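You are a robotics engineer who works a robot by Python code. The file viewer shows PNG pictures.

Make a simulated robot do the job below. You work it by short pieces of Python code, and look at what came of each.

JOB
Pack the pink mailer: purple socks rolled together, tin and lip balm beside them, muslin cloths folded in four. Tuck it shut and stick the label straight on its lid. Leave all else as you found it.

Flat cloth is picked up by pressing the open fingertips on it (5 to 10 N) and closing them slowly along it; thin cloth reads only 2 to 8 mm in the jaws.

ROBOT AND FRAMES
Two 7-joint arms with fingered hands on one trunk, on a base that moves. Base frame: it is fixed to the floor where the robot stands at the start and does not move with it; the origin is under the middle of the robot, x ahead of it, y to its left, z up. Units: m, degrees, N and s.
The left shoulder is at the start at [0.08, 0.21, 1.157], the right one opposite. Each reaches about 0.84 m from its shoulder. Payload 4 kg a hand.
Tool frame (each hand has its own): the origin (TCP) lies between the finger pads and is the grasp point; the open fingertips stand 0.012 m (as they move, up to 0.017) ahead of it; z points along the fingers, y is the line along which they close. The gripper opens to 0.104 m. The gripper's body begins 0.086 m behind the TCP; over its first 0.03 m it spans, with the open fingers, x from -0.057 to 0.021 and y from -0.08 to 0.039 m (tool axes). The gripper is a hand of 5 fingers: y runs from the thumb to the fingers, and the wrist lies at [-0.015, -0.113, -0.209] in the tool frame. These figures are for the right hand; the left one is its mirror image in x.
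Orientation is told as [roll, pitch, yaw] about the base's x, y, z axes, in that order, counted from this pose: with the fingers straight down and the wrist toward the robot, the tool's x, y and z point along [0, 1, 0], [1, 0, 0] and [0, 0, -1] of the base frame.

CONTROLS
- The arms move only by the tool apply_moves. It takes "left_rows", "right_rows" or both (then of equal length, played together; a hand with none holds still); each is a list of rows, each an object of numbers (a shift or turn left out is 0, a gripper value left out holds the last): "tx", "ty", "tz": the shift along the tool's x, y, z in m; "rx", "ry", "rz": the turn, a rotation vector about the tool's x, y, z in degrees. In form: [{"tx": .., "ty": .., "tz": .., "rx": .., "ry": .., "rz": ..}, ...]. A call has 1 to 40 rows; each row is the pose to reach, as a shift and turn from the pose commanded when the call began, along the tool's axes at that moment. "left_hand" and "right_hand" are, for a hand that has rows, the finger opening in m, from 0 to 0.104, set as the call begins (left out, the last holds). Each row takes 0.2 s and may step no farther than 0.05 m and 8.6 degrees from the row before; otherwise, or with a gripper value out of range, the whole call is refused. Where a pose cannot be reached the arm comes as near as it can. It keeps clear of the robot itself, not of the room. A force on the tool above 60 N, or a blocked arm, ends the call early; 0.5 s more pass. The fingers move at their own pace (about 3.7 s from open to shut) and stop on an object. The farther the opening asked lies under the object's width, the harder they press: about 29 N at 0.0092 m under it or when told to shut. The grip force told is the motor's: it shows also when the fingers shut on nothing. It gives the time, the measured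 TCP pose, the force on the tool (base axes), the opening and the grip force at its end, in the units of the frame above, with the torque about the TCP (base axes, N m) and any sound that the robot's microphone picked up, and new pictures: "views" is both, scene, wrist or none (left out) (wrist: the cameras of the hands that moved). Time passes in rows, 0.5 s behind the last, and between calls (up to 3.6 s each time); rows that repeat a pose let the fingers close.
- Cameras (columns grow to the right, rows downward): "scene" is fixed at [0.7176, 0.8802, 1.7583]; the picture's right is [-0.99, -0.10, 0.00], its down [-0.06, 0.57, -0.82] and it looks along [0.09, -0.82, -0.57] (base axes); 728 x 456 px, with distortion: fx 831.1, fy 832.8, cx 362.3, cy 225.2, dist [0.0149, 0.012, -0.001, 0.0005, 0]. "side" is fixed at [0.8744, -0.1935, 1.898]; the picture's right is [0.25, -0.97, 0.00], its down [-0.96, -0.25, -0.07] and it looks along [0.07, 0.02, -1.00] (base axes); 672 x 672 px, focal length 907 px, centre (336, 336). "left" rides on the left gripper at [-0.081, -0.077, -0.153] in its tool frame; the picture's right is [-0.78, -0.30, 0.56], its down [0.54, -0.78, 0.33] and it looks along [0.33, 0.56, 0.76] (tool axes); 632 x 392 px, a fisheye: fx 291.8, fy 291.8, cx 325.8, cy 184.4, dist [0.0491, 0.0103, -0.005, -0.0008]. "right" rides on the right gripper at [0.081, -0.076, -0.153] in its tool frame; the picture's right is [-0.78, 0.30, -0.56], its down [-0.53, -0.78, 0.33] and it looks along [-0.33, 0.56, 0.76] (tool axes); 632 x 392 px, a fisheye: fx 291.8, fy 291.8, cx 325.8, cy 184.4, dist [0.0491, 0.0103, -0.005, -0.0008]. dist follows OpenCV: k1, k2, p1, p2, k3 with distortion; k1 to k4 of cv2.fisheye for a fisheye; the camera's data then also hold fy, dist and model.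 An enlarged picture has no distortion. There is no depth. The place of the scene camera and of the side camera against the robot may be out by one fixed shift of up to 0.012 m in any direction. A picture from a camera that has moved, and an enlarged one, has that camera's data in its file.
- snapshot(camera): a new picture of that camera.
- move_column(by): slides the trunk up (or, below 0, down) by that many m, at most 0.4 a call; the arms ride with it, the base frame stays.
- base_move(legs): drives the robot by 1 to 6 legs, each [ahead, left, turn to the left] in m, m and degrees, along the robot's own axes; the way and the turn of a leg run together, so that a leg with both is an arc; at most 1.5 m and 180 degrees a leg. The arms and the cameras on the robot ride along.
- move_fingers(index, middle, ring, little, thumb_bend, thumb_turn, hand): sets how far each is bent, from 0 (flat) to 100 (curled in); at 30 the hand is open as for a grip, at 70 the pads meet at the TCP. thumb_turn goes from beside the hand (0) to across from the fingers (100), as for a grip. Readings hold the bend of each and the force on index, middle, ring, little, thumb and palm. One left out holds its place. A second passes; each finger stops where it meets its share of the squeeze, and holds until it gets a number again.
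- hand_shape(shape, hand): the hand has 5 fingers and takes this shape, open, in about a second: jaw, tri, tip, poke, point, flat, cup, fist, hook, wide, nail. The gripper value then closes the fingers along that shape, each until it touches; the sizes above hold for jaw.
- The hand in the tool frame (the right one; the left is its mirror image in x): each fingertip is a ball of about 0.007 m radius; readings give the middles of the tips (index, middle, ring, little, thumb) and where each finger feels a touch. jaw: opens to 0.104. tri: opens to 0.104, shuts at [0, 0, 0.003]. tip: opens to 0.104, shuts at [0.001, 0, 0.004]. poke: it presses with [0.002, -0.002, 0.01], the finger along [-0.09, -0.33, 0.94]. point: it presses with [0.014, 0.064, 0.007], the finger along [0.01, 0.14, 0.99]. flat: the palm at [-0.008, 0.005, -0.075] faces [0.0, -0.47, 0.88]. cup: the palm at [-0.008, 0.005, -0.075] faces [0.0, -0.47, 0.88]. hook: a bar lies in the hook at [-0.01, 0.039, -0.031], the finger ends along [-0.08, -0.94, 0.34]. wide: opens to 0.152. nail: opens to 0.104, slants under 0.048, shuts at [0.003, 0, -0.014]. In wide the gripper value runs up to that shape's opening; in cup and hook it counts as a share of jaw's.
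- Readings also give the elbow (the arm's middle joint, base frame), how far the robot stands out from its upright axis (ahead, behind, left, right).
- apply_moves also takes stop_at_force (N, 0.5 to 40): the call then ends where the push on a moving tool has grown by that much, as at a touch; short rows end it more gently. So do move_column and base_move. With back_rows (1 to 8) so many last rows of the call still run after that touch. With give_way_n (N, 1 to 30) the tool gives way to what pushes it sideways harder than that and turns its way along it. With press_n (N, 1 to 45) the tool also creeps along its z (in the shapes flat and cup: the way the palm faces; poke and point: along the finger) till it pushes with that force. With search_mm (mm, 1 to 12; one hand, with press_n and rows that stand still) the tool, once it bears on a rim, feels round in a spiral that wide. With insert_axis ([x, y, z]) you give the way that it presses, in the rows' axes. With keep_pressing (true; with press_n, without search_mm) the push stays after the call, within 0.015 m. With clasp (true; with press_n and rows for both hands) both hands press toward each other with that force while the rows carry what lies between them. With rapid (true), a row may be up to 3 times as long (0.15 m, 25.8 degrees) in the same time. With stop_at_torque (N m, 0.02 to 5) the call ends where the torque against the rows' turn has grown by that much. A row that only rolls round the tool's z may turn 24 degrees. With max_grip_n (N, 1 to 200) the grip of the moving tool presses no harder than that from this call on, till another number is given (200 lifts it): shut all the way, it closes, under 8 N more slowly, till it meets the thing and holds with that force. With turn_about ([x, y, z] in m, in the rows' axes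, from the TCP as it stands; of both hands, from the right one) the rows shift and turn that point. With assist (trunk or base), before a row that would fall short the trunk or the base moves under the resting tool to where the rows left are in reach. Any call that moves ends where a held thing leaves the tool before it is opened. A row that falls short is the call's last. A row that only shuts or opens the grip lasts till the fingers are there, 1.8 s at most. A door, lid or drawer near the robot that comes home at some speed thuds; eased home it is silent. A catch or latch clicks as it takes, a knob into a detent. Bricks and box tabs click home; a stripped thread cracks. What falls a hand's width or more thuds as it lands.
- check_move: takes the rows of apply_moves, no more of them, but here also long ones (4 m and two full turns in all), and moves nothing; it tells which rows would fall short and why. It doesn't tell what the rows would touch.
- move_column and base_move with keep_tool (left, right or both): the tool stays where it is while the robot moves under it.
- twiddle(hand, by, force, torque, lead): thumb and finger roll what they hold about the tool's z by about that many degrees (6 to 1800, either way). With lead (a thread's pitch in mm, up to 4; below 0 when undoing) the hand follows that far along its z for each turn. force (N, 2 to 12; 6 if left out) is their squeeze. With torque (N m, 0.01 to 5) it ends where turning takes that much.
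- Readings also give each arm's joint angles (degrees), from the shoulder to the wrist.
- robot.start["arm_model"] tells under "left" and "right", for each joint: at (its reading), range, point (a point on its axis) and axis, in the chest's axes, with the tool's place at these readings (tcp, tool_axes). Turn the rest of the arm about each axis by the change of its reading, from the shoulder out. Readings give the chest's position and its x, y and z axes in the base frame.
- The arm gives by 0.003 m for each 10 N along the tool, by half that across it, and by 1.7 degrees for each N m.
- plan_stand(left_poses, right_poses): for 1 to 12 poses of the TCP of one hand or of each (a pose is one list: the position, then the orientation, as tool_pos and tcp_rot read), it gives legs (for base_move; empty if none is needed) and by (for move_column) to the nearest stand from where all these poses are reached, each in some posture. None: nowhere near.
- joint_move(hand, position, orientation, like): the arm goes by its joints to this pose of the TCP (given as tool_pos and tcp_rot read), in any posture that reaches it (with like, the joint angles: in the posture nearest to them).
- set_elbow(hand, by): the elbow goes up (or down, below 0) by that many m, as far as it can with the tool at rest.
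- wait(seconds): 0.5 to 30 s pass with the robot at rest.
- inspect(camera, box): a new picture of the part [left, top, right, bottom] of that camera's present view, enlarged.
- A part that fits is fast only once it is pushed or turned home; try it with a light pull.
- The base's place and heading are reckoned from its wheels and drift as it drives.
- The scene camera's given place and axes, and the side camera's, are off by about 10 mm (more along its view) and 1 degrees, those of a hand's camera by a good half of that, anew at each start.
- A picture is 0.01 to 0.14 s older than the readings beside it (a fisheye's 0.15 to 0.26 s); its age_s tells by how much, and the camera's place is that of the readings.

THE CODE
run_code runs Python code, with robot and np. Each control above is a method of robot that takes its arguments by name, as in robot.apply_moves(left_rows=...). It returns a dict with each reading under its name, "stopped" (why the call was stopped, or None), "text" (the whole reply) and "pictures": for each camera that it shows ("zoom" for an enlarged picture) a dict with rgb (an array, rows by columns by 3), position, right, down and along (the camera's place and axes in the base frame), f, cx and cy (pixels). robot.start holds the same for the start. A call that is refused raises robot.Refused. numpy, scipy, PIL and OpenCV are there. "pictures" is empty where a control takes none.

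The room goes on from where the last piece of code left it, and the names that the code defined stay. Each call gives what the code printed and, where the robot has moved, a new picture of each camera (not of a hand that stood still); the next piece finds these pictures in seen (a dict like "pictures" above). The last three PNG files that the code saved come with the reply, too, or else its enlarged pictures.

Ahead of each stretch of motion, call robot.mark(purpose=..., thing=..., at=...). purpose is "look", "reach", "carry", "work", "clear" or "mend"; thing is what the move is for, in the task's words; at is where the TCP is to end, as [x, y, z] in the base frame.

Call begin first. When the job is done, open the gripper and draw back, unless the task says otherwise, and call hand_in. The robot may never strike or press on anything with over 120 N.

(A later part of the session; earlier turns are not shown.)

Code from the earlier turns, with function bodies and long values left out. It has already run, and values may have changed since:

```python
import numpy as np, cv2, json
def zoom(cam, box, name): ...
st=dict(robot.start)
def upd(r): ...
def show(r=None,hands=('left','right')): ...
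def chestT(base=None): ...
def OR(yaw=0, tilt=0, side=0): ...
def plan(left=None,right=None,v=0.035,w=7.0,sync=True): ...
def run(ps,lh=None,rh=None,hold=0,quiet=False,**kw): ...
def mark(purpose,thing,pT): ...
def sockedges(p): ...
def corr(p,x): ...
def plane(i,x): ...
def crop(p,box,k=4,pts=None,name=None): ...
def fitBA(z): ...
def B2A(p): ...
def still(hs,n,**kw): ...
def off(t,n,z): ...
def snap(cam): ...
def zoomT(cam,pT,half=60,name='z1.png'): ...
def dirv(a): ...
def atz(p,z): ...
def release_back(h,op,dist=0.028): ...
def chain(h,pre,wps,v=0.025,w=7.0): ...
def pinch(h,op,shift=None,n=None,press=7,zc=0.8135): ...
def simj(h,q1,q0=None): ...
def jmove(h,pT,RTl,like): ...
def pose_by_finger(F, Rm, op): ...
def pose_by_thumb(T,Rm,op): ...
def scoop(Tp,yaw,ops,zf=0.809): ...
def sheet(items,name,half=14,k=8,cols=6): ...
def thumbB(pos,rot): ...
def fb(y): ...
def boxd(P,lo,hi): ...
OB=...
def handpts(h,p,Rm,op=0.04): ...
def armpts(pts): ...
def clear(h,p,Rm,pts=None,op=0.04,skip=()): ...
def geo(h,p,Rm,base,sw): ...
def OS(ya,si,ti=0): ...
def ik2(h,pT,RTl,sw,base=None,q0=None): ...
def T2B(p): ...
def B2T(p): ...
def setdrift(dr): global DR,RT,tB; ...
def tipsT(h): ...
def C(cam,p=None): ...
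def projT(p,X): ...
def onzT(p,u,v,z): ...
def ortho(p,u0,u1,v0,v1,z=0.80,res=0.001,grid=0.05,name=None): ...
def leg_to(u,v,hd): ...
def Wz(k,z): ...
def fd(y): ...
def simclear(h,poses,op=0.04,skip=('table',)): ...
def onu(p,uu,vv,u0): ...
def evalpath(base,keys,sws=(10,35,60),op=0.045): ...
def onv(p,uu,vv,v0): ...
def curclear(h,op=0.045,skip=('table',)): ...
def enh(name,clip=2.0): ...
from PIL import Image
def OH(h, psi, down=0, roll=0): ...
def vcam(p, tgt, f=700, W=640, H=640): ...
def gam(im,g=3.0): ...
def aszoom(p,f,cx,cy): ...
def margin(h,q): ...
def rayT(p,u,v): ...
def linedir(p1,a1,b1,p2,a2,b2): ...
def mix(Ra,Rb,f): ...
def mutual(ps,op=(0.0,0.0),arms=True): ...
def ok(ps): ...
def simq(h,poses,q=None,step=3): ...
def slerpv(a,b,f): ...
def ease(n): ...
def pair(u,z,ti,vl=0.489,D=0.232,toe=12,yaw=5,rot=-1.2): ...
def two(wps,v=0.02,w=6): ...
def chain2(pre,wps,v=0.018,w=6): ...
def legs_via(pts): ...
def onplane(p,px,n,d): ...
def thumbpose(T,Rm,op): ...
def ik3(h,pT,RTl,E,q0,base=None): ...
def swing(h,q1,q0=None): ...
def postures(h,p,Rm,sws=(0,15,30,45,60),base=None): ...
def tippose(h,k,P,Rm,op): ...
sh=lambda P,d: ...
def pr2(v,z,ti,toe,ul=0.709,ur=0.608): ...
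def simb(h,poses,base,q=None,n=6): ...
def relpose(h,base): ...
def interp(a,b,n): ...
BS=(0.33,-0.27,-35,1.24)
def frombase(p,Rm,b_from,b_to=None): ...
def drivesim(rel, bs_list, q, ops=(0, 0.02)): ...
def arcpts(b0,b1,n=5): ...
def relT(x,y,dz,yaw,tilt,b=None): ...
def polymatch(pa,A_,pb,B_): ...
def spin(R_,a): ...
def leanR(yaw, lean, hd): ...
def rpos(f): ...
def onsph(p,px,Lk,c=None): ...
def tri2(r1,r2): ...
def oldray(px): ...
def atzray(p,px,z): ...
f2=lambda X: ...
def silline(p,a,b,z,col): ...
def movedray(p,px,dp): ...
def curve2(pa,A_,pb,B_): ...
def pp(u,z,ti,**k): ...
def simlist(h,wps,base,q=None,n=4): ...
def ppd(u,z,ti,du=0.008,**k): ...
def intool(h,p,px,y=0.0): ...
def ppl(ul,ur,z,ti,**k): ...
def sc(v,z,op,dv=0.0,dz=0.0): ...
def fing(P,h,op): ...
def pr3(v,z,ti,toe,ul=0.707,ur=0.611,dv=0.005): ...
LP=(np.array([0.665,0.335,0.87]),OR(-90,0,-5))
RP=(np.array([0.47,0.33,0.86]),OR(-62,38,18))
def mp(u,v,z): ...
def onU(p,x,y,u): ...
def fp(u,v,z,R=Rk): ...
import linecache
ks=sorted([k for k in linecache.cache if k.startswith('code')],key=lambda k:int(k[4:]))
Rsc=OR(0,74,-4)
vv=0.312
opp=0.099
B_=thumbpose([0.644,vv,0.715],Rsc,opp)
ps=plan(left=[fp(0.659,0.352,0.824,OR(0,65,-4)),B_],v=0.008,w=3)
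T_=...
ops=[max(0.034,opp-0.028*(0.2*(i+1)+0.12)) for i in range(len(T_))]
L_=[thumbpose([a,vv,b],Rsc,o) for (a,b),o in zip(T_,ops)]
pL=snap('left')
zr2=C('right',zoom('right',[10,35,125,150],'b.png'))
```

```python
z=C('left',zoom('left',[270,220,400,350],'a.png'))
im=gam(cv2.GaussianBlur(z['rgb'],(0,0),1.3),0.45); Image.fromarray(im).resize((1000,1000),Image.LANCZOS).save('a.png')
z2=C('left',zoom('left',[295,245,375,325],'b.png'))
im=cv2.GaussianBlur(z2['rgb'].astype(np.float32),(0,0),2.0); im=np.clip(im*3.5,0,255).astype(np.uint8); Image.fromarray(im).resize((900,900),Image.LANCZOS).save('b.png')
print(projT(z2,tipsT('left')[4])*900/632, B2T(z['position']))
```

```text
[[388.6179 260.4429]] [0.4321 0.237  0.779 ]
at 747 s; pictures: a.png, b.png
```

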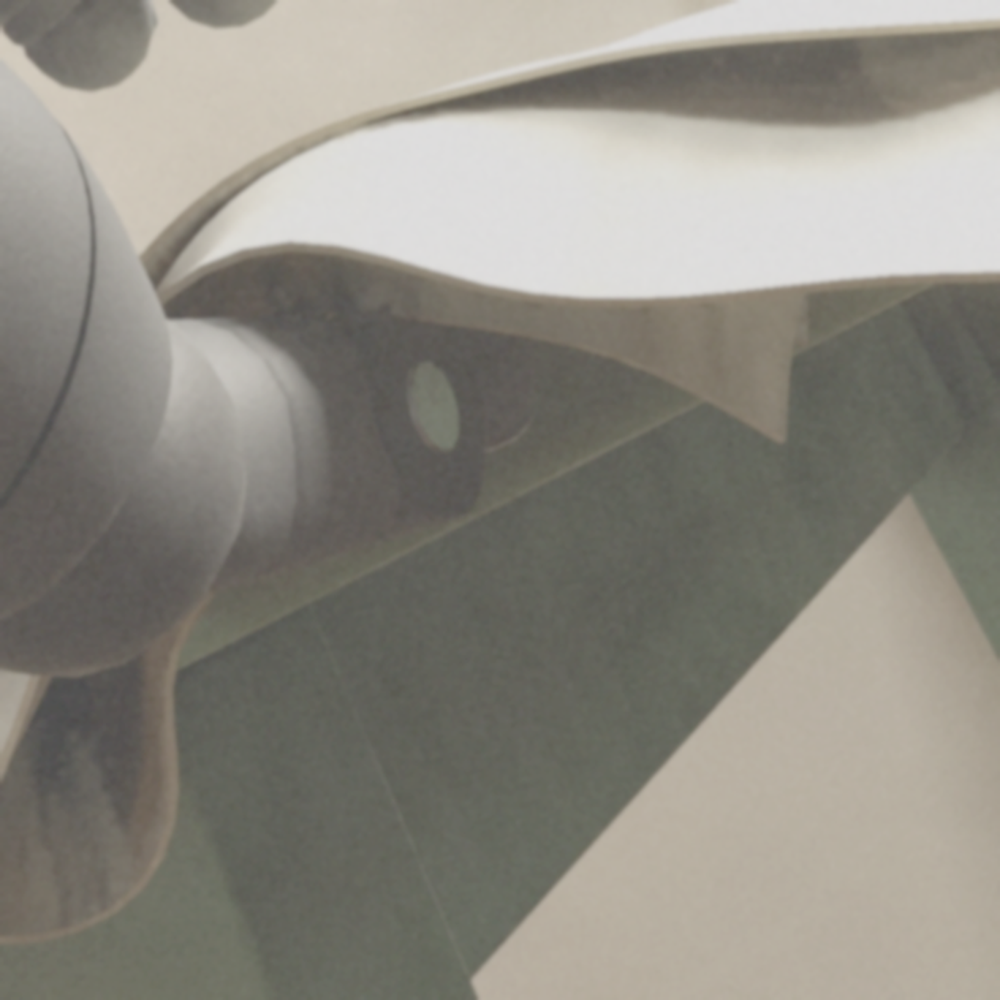

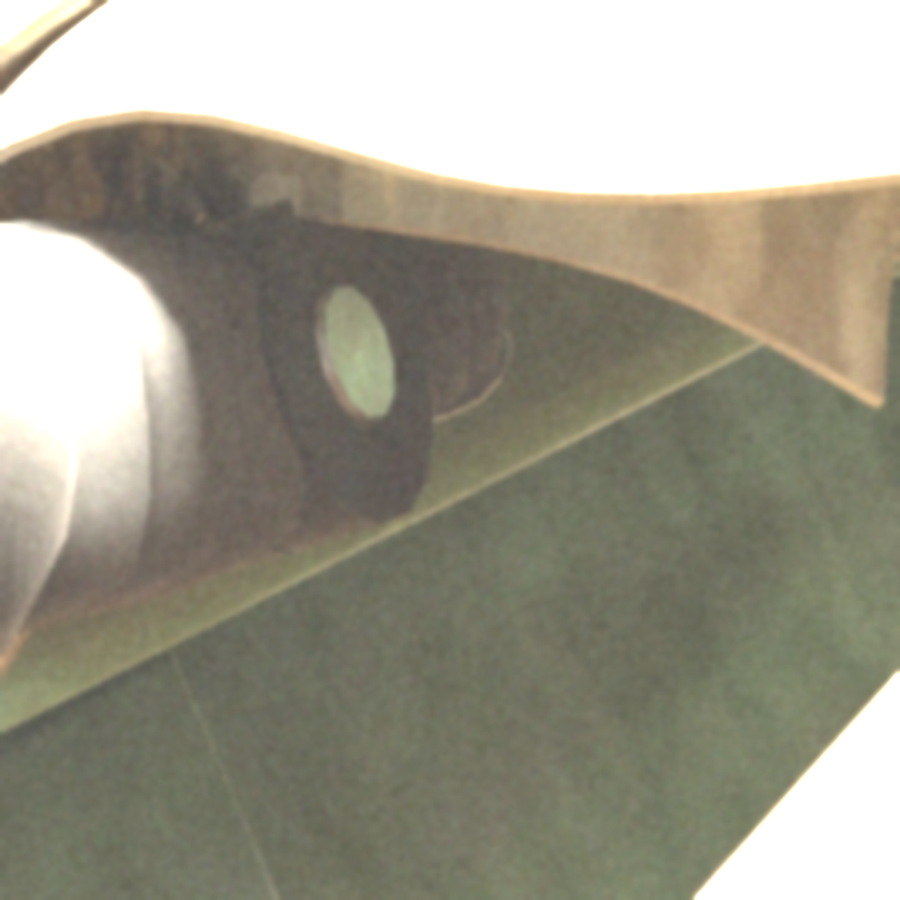

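```python
def onV(p,x,y,v):
    o,d=rayT(p,x,y); return o+d*(v-o[1])/d[1]
s=632/900
for u in (0.58,0.59,0.60,0.61): print('corner',onU(z2,880*s,405*s,u).round(3),' side edge top',onU(z2,893*s,270*s,u).round(3))
for px in [(300,222),(430,238),(560,258),(700,310)]: print(px,[onU(z2,px[0]*s,px[1]*s,u).round(3).tolist() for u in (0.57,0.585,0.60)])
z3=C('left',zoom('left',[235,280,315,360],'c.png'))
im=cv2.GaussianBlur(z3['rgb'].astype(np.float32),(0,0),1.6); im=np.clip(im*2.6,0,255).astype(np.uint8); Image.fromarray(im).resize((900,900),Image.LANCZOS).save('c.png')
z4=C('left',zoom('left',[345,225,405,285],'a.png'))
im=gam(cv2.GaussianBlur(z4['rgb'],(0,0),1.6),0.6); Image.fromarray(im).resize((900,900),Image.LANCZOS).save('a.png')
zr2=zoomT('right',(0.60,0.29,0.79),22,'b.png'); Image.fromarray(gam(zr2['rgb'],1.5)).save('b.png')
```

```text
corner [0.58  0.282 0.77 ]  side edge top [0.58  0.278 0.776]
corner [0.59  0.285 0.77 ]  side edge top [0.59  0.281 0.775]
corner [0.6   0.288 0.769]  side edge top [0.6   0.283 0.775]
corner [0.61  0.291 0.769]  side edge top [0.61  0.286 0.775]
(300, 222) [[0.57, 0.301, 0.791], [0.585, 0.308, 0.792], [0.6, 0.315, 0.793]]
(430, 238) [[0.57, 0.295, 0.787], [0.585, 0.302, 0.788], [0.6, 0.308, 0.789]]
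(560, 258) [[0.57, 0.29, 0.783], [0.585, 0.295, 0.784], [0.6, 0.301, 0.784]]
(700, 310) [[0.57, 0.284, 0.778], [0.585, 0.29, 0.778], [0.6, 0.295, 0.778]]
at 747 s; pictures: c.png, a.png, b.png
```

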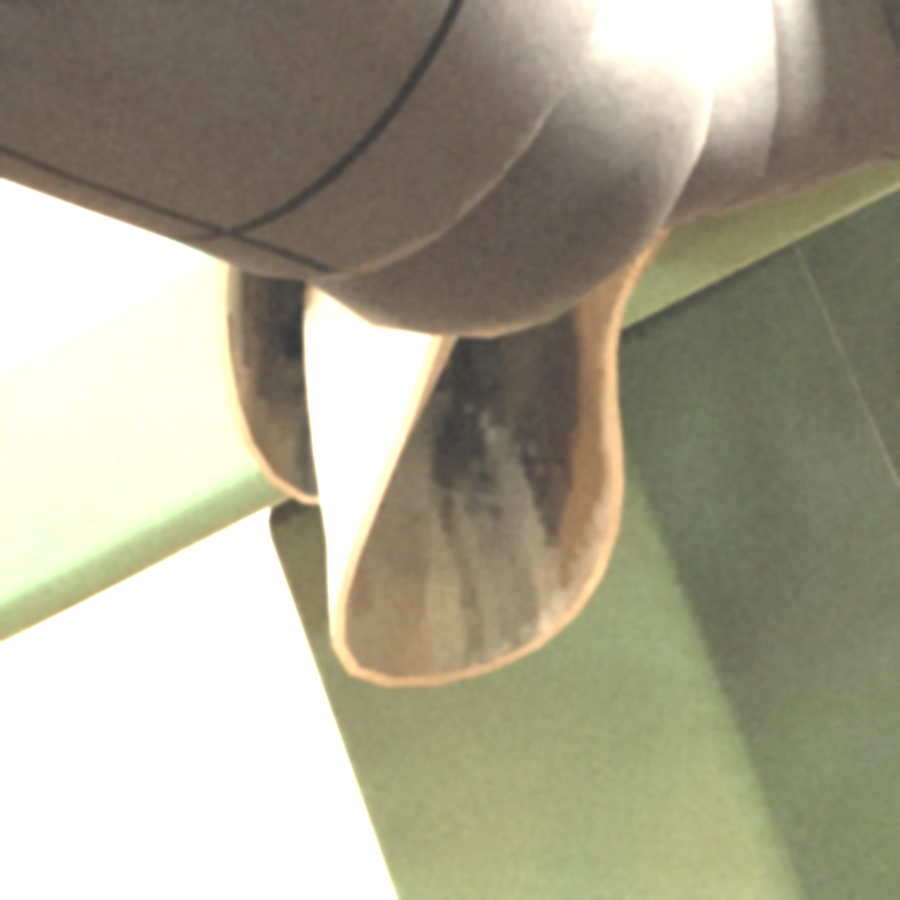

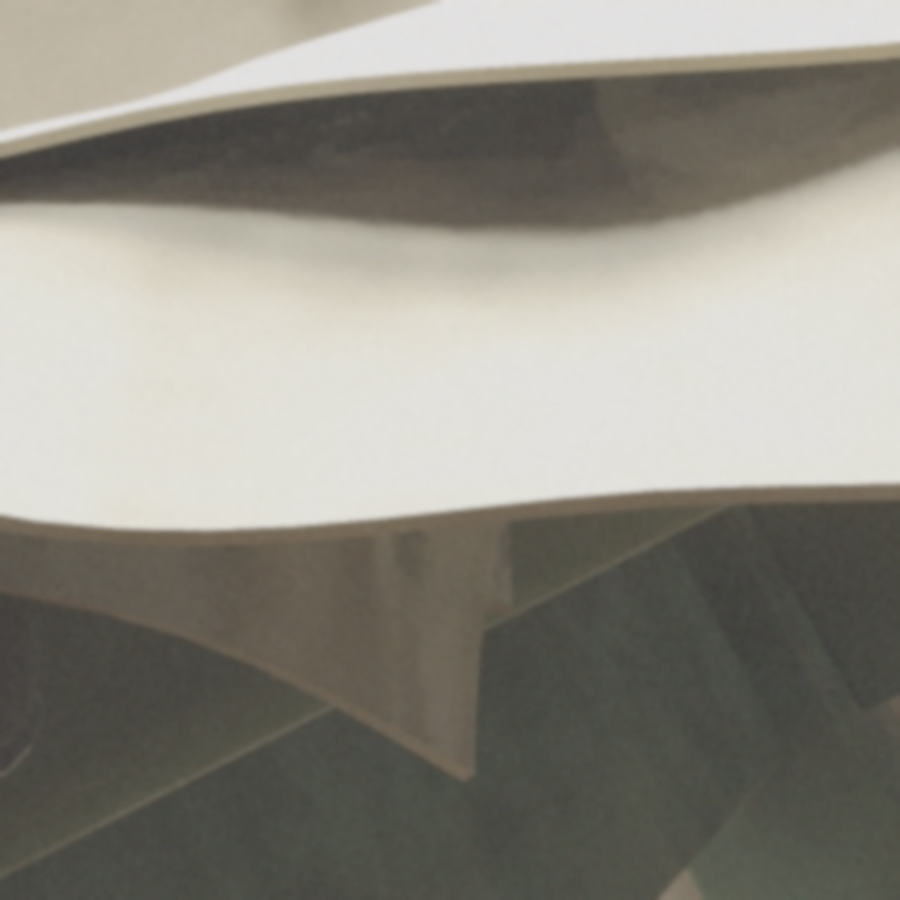

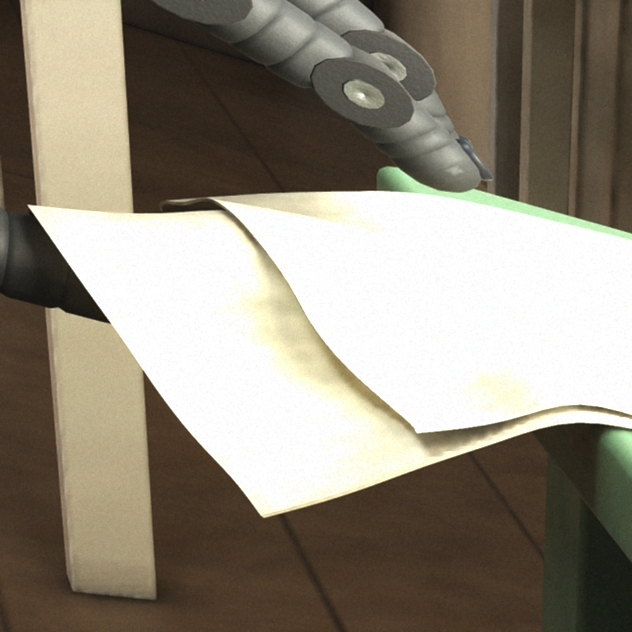

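```python
L_=[thumbpose([0.601,vv,0.789+0.006*min(1,(i+1)/6)],Rsc,0.034*(1-min(1,(i+1)/6.2))) for i in range(7)]
if ok({'left':L_}):
    r=run({'left':L_},lh=0.0,hold=2,max_grip_n=14)
print(np.round(tipsT('left'),4))
z=C('left',zoom('left',[250,180,420,350],'a.png'))
im=gam(cv2.GaussianBlur(z['rgb'],(0,0),1.0),0.55); Image.fromarray(im).resize((1000,1000),Image.LANCZOS).save('a.png')
zr2=zoomT('right',(0.62,0.29,0.80),35,'b.png'); Image.fromarray(gam(zr2['rgb'],1.5)).save('b.png')
```

```text
t 749.5 stopped: None
  left T [0.6003 0.3119 0.8036] rot [-4.4, -73.9, 25.3] F [-3.5, 0.6, -1.6] open 0.0 grip 13.9 ff [0.0, 0.0, 0.0, 0.0, 0.0, 0.0] elbowT [0.1092 0.1882 0.747 ] q [40.9, 1.5, -9.3, 85.9, 126.9, -41.3, -119.6]
  base T [ 0.0425 -0.014 ] 24.2 chest z 1.0471
    ["left joints allow a turn about the tool's z of: [310.0, -30.0]"]
[[0.6044 0.3069 0.8071]
 [0.6067 0.3227 0.8053]
 [0.6022 0.3388 0.8039]
 [0.5923 0.356  0.8083]
 [0.6006 0.3115 0.7917]]
at 750 s; pictures: scene, left, side, a.png, b.png
```

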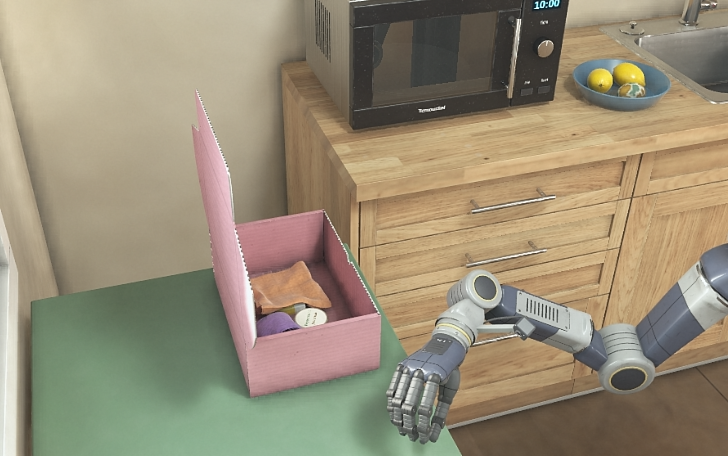

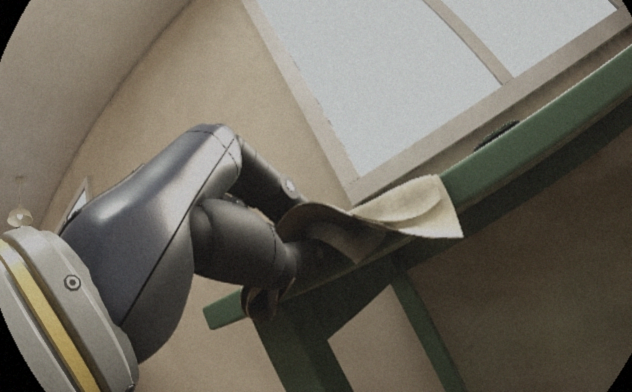

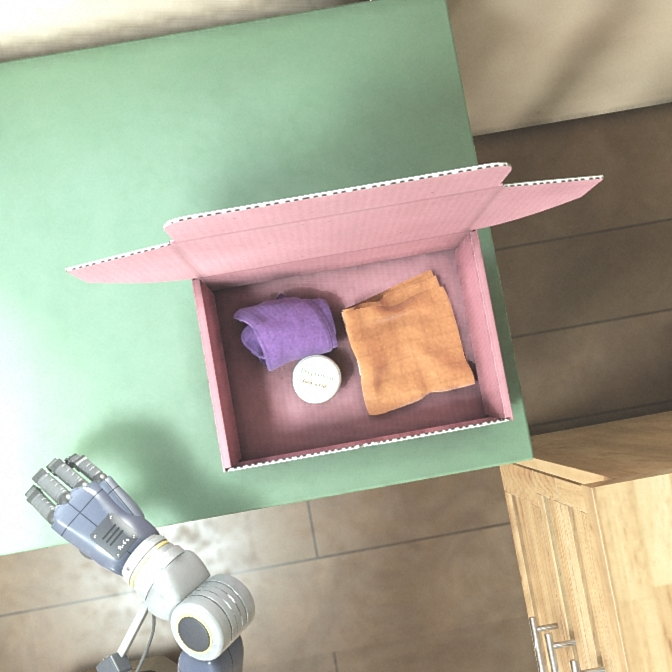

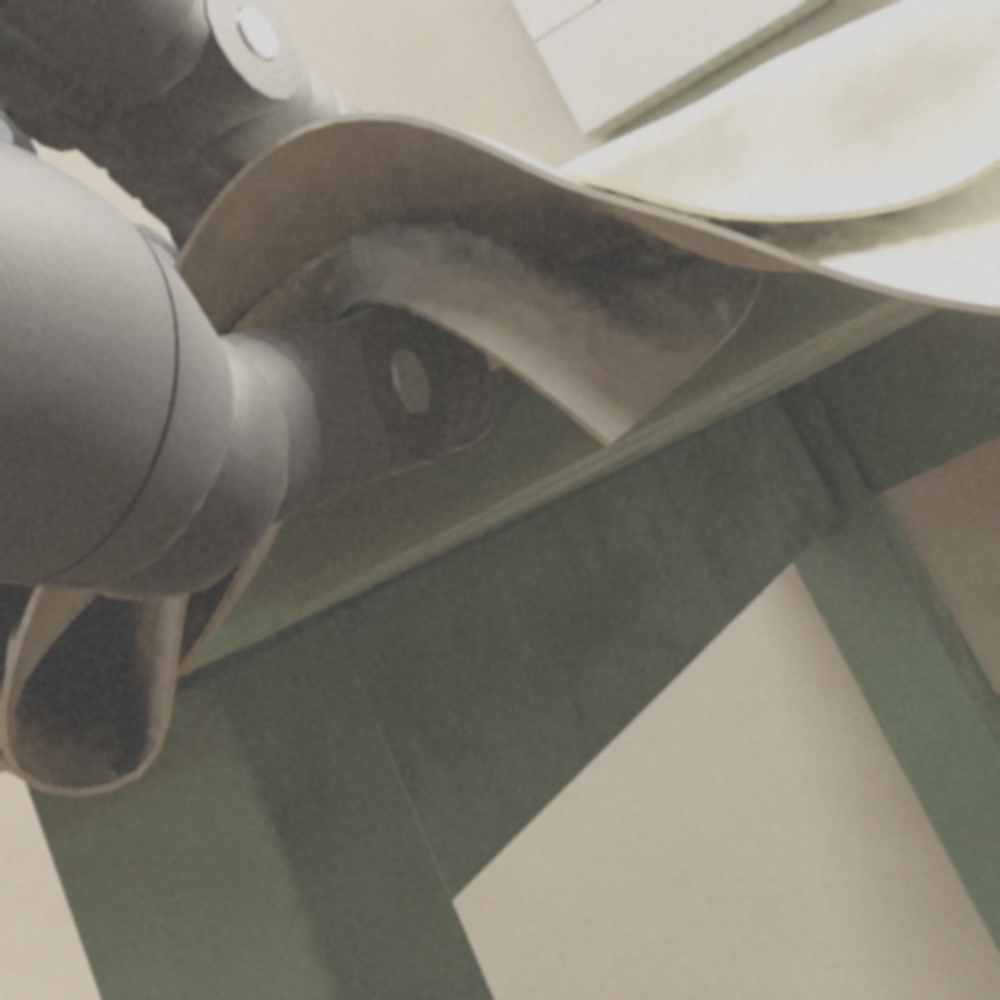

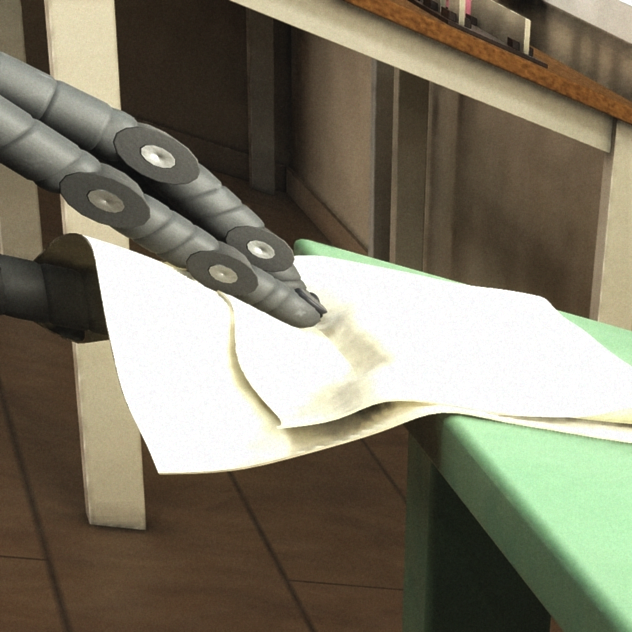

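```python
ps=plan(left=[((0.606,vv,0.824),OR(0,66,-3)),((0.626,vv,0.852),OR(0,52,-2)),((0.648,vv,0.876),OR(0,38,0))],v=0.014,w=5)
print(len(ps['left']),simq('left',ps['left']))
if ok(ps):
    mark('carry','beige muslin cloth',(0.745,-0.60,1.10))
    run(ps)
    z1=zoomT('right',(0.65,0.30,0.84),60,'z1.png'); Image.fromarray(gam(z1['rgb'],2.0)).save('z1.png')
    z2=zoomT('left',(0.65,0.30,0.85),110,'z2.png'); Image.fromarray(gam(z2['rgb'],0.7)).save('z2.png')
```

```text
9 [[41, 2, -10, 88, 122, -38, -114], [40, 7, -12, 100, 73, -31, -64], [34, 19, -10, 104, 36, -46, -27], [32, 26, -10, 102, 27, -56, -18]]
t 751.9 stopped: None
  left T [0.6477 0.312  0.8757] rot [0.3, -37.9, 25.2] F [-2.1, -0.4, -1.8] open 0.0 grip 14.2 ff [0.1, 0.1, 0.0, 0.0, 0.1, 0.0] elbowT [0.2119 0.2681 0.771 ] q [37.4, 26.6, -16.6, 103.1, 27.8, -55.2, -15.1]
  base T [ 0.0424 -0.014 ] 24.2 chest z 1.0473
    ["left joints allow a turn about the tool's z of: [190.0, -220.0]"]
at 752 s; pictures: scene, left, side, z1.png, z2.png
```

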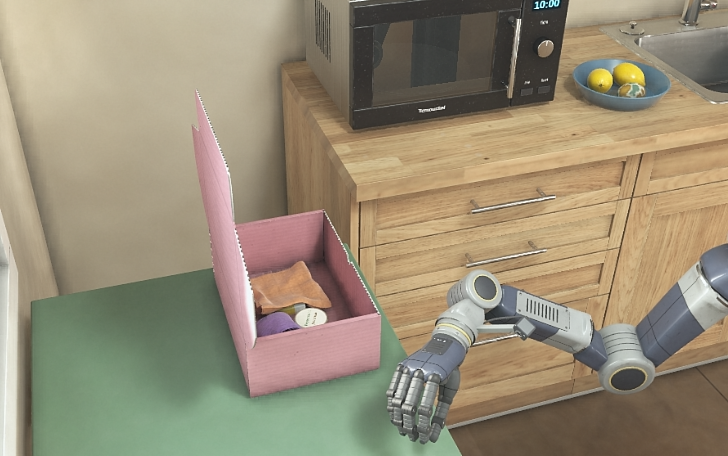

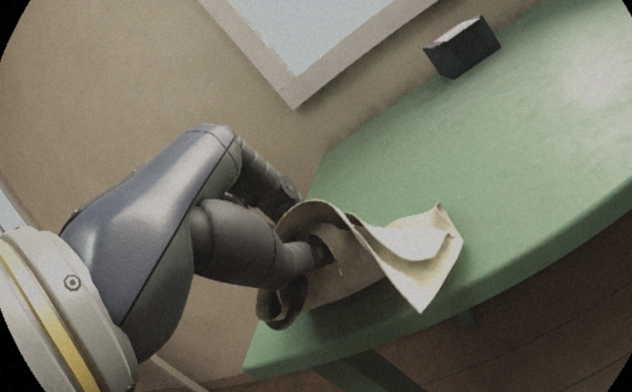

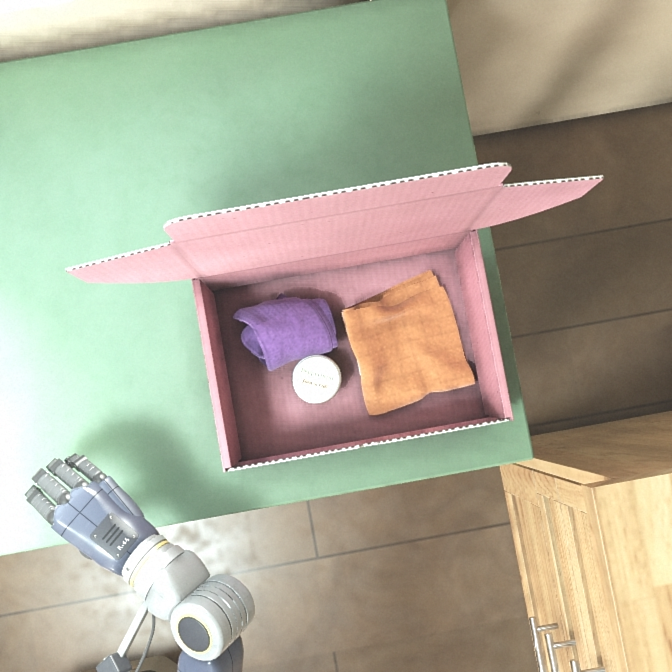

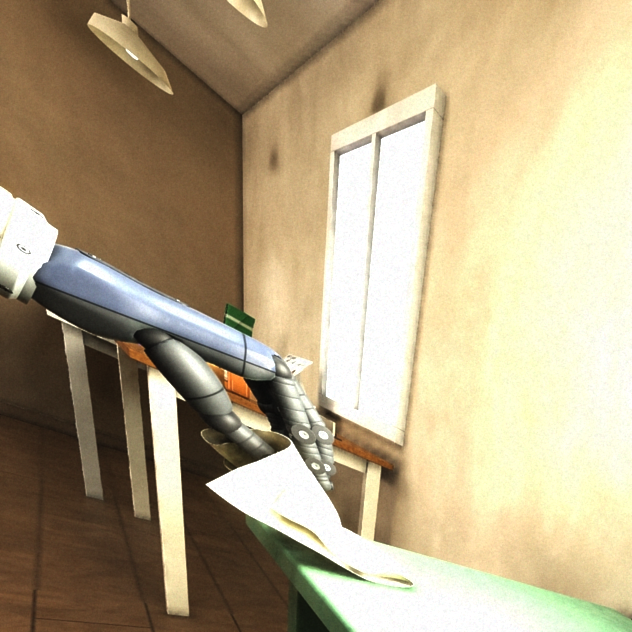

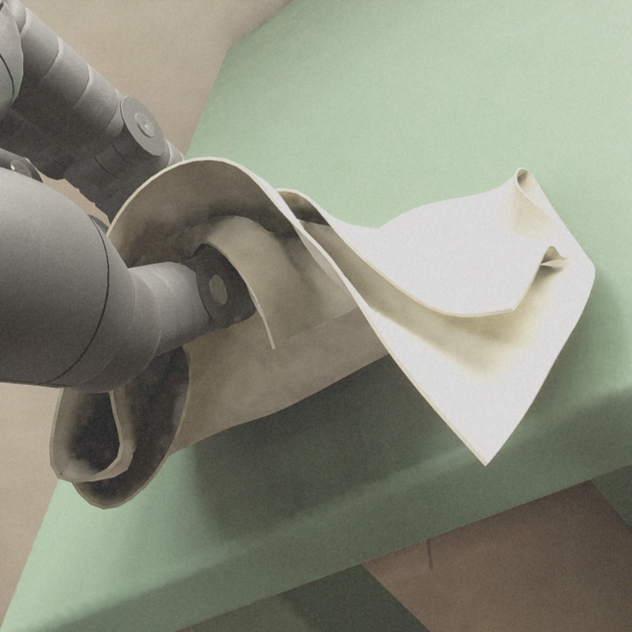

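```python
ps=plan(left=[((0.662,vv,0.905),OR(0,27,0)),((0.672,vv,0.955),OR(0,12,0))],v=0.016,w=5)
print(len(ps['left']),simq('left',ps['left']))
if ok(ps):
    run(ps)
    z1=zoomT('right',(0.66,0.30,0.89),45,'z1.png'); Image.fromarray(gam(z1['rgb'],2.0)).save('z1.png')
    z2=zoomT('left',(0.66,0.30,0.91),100,'z2.png'); Image.fromarray(gam(z2['rgb'],0.7)).save('z2.png')
print(LP,RP,BS)
```

```text
7 [[36, 30, -17, 102, 26, -59, -13], [33, 48, -17, 93, 25, -79, -4], [30, 63, -17, 82, 26, -92, -2], [30, 63, -17, 82, 26, -92, -2]]
t 754.0 stopped: None
  left T [0.6715 0.3126 0.9553] rot [-0.3, -12.1, 24.9] F [-1.4, -0.6, -1.1] open 0.0 grip 14.1 ff [0.1, 0.0, 0.1, 0.1, 0.0, 0.1] elbowT [0.3406 0.328  0.892 ] q [30.9, 62.5, -16.6, 82.4, 26.8, -92.3, -2.0]
  base T [ 0.0424 -0.014 ] 24.2 chest z 1.0473
    ["left joints allow a turn about the tool's z of: [100.0, -130.0]"]
(array([0.665, 0.335, 0.87 ]), array([[ 0.9962,  0.    , -0.0872],
       [ 0.    , -1.    , -0.    ],
       [-0.0872,  0.    , -0.9962]])) (array([0.47, 0.33, 0.86]), array([[ 0.7504,  0.3699,  0.5477],
       [ 0.6145, -0.6958, -0.3719],
       [ 0.2435,  0.6157, -0.7494]])) (0.33, -0.27, -35, 1.24)
at 754 s; pictures: scene, left, side, z1.png, z2.png
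```

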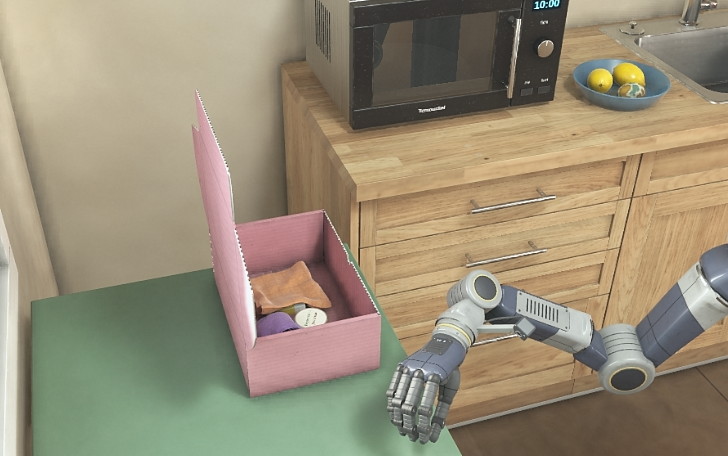

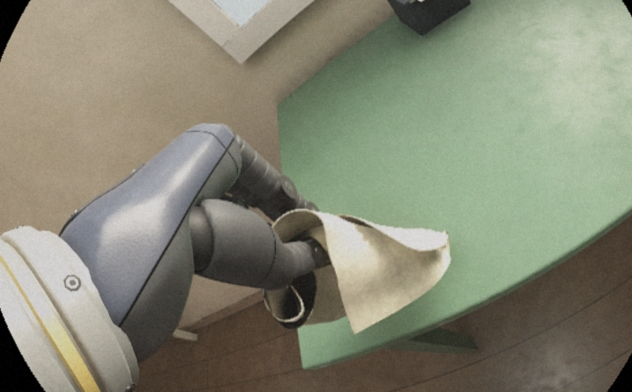

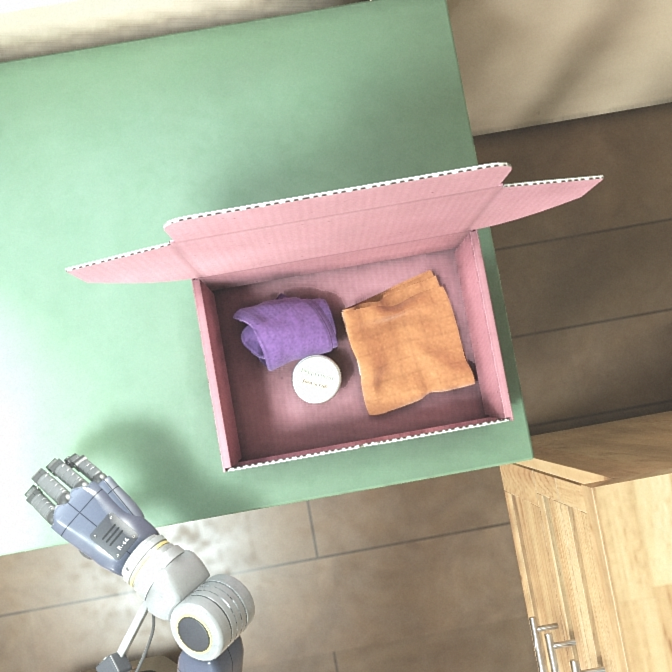

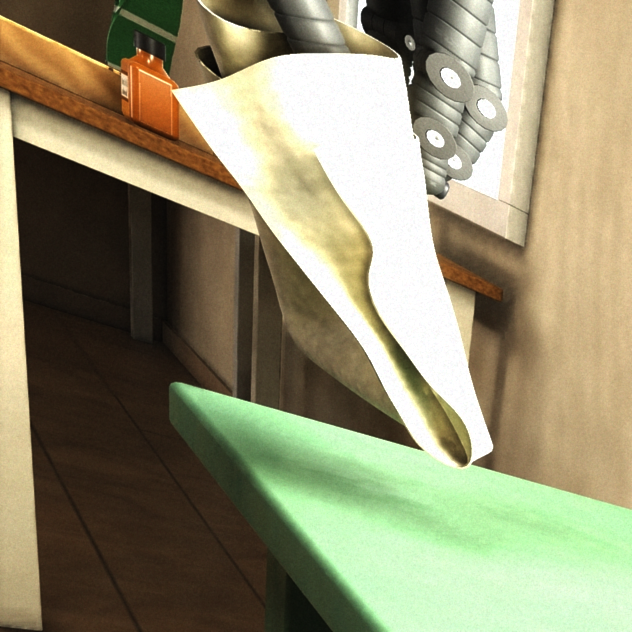

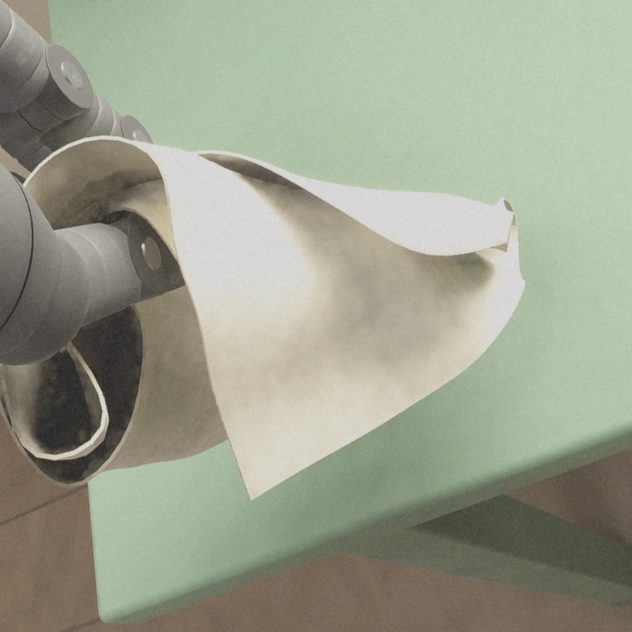

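```python
LP=(np.array([0.745,-0.60,1.10]),OR(-90,8)); RP=(np.array([0.47,-0.75,1.085]),OR(-12,32))
del OB['stack']
c,A=chestT(); Bn=(c[0],c[1],np.degrees(np.arctan2(A[1,0],A[0,0])),1.24)
qL=simb('left',interp(relpose('left',BS),LP,8),BS); qR=simb('right',interp(relpose('right',BS),RP,8),BS)
print(qL[-1],qR[-1])
drivesim({'left':LP,'right':RP},arcpts(Bn,BS,7),{'left':qL[-1][0],'right':qR[-1][0]})
print(relpose('left',BS)[0],relpose('right',BS)[0], frombase(*LP,BS,Bn)[0],frombase(*RP,BS,Bn)[0])
```

```text
([2, 57, -28, 88, 45, -92, -10], np.float64(0.0), 23, (0.06, 'tuck', 8), [0.72, -0.27, 1.06]) ([55, 18, 3, 125, 69, -102, -37], np.float64(0.0), 13, (0.159, 'counter', 4), [0.28, -0.56, 0.95])
[ 0.04 -0.02 -0.74  1.24] [([0.57, -0.05, 1.1], (0.288, 'table', 4)), ([0.43, -0.33, 1.08], (0.263, 'wallF', 2))]
[ 0.09 -0.04 -5.63  1.24] [([0.61, -0.12, 1.1], (0.25, 'table', 43)), ([0.45, -0.39, 1.08], (0.242, 'wallF', 2))]
[  0.14  -0.07 -10.53   1.24] [([0.65, -0.2, 1.1], (0.198, 'wingL', 6)), ([0.47, -0.45, 1.08], (0.23, 'wallF', 1))]
[  0.18  -0.1  -15.42   1.24] [([0.69, -0.27, 1.1], (0.13, 'wingL', 6)), ([0.48, -0.51, 1.08], (0.223, 'wallF', 1))]
[  0.23  -0.14 -20.32   1.24] [([0.71, -0.35, 1.1], (0.097, 'wingL', 6)), ([0.48, -0.57, 1.08], (0.219, 'wallF', 1))]
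[  0.26  -0.18 -25.21   1.24] [([0.73, -0.43, 1.1], (0.075, 'tuck', 8)), ([0.48, -0.63, 1.08], (0.211, 'counter', 2))]
[  0.3   -0.22 -30.11   1.24] [([0.74, -0.52, 1.1], (0.064, 'tuck', 8)), ([0.48, -0.69, 1.08], (0.177, 'counter', 4))]
[  0.33  -0.27 -35.     1.24] [([0.74, -0.6, 1.1], (0.06, 'tuck', 8)), ([0.47, -0.75, 1.08], (0.154, 'counter', 4))]
[ 1.0356 -0.3537  1.15  ] [ 0.7327 -0.7918  1.0547] [ 0.5703 -0.0546  1.1   ] [ 0.4275 -0.3334  1.085 ]
at 754 s; pictures: none, as the robot has not moved
```

```python
mark('carry','beige muslin cloth',LP[0])
r=upd(robot.move_column(by=round(1.24-st['chest position'][2],3))); show(r)
ps=plan(left=[frombase(*LP,BS)],right=[frombase(*RP,BS)],v=0.025,w=5)
mm=min(mutual(ps,(0,0.022))); print(len(ps['left']),mm)
if ok(ps) and mm>0.03:
    run(ps)
    r=upd(robot.base_move(legs=legs_via([(BS[0],BS[1],25+BS[2])]))); show(r)
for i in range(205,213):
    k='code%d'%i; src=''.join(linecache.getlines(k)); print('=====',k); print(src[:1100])
```

```text
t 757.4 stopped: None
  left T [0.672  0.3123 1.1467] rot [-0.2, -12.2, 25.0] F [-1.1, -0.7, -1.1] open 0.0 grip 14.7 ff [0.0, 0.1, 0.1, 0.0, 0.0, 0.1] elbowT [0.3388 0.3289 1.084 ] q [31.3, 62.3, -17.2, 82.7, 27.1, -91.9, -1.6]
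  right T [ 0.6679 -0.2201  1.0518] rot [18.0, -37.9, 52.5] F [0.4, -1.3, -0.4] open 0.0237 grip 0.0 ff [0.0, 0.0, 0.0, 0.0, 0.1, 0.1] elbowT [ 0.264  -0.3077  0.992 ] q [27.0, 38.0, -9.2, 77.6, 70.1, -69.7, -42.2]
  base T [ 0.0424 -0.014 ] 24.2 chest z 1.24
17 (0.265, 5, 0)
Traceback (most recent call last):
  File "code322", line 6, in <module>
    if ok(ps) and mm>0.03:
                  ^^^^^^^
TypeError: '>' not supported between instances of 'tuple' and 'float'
at 758 s; pictures: scene, right, left, side
```

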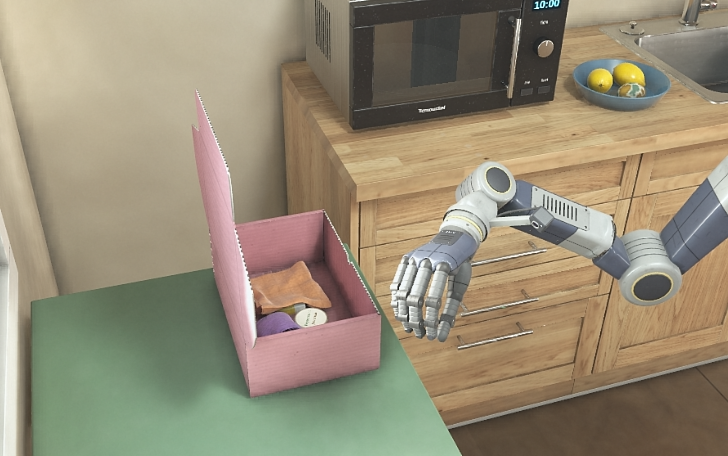

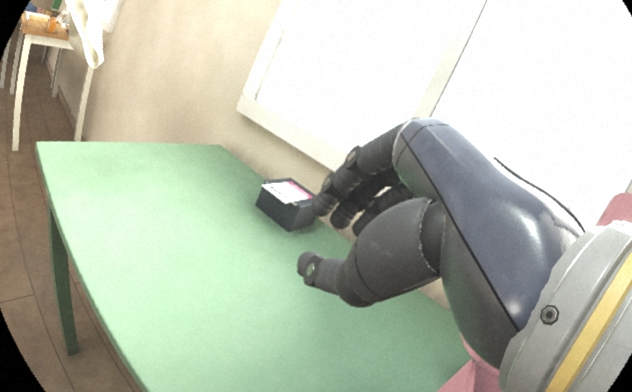

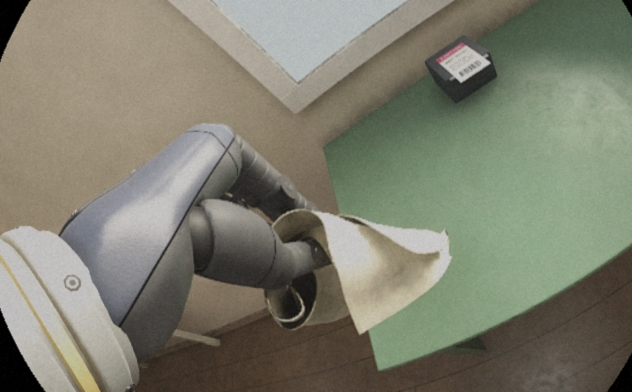

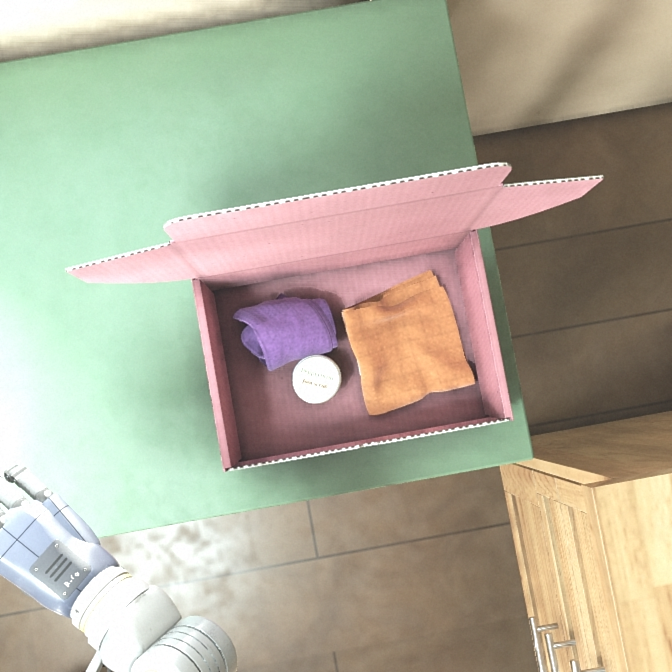

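```python
if ok(ps):
    run(ps)
    r=upd(robot.base_move(legs=legs_via([(BS[0],BS[1],25+BS[2])]))); show(r)
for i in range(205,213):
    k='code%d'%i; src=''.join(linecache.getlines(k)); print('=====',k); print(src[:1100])
```

```text
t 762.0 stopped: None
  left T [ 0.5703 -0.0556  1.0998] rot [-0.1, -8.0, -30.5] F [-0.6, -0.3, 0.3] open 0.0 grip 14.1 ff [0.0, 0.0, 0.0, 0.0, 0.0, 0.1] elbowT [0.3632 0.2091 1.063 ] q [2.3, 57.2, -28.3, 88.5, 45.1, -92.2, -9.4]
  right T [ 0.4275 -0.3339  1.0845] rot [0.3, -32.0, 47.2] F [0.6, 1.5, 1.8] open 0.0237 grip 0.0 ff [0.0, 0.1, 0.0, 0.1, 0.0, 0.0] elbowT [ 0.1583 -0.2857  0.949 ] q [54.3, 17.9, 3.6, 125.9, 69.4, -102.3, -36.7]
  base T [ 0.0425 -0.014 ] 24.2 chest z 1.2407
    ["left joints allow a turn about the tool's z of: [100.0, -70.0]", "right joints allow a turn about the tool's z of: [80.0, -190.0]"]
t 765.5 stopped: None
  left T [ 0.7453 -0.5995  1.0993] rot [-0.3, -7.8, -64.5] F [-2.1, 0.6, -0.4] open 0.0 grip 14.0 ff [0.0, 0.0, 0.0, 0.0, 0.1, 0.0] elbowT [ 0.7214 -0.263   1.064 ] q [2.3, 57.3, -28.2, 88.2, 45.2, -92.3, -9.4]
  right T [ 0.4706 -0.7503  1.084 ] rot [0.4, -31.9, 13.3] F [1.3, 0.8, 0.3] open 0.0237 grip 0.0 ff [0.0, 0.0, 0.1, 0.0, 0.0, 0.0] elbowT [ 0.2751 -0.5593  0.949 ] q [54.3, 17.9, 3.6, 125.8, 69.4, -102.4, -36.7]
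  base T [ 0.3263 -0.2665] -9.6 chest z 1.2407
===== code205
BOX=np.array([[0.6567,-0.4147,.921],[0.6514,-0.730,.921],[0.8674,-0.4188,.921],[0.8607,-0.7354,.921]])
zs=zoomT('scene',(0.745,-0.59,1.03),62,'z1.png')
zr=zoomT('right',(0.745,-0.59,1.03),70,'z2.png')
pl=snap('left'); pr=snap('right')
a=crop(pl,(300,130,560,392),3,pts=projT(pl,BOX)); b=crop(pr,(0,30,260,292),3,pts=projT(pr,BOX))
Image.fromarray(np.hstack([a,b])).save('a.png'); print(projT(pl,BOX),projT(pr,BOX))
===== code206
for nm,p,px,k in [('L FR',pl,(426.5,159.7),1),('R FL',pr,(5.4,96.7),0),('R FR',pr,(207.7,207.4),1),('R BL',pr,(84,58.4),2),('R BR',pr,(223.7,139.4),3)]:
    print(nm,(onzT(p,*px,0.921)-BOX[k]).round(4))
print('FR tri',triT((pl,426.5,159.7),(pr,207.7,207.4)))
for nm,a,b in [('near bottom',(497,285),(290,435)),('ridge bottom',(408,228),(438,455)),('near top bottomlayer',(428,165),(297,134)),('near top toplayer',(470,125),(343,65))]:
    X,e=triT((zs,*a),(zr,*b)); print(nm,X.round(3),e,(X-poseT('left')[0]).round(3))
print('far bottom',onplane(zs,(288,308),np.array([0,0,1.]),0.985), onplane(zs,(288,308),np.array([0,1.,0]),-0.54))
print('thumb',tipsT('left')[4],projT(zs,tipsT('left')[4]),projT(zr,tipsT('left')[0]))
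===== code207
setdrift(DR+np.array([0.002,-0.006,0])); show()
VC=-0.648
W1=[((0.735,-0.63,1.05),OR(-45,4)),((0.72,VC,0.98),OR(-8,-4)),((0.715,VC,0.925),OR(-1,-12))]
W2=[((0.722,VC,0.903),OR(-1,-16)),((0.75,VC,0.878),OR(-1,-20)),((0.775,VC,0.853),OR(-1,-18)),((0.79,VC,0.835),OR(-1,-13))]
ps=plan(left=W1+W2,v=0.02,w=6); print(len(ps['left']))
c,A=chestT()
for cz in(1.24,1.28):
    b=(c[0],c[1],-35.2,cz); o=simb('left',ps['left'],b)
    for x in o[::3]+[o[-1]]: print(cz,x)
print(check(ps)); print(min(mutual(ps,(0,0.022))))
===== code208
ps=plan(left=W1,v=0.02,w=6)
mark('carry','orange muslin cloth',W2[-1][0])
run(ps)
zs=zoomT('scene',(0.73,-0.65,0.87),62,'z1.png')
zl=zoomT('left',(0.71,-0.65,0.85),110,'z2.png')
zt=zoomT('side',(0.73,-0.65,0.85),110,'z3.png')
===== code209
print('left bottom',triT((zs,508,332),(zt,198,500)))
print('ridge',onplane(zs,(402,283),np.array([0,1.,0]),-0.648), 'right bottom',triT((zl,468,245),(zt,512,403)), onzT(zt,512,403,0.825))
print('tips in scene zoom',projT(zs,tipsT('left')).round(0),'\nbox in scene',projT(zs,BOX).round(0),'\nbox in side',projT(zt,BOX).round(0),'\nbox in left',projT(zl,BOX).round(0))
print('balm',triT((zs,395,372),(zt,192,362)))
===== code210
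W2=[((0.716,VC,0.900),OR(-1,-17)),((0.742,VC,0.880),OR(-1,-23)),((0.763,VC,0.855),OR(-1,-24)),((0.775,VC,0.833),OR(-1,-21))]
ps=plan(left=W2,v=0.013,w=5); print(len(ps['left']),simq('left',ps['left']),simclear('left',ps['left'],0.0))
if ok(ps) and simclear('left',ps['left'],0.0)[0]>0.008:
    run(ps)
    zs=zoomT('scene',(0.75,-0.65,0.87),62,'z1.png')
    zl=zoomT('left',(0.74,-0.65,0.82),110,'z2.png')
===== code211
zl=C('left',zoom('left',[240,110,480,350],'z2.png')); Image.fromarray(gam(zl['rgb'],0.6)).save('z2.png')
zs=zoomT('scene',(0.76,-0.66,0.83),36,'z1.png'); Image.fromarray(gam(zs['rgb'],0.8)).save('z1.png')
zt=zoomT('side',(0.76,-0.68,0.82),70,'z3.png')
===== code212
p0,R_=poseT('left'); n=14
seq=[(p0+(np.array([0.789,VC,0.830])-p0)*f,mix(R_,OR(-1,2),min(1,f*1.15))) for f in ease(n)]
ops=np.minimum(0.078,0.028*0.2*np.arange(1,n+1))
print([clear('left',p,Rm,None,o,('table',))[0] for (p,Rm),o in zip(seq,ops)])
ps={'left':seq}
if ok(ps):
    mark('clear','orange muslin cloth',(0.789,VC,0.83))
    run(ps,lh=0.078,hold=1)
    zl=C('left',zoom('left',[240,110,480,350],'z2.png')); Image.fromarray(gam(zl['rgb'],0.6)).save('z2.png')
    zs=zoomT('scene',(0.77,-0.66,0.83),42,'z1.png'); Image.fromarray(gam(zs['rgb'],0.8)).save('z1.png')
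at 766 s; pictures: scene, right, left, side
```

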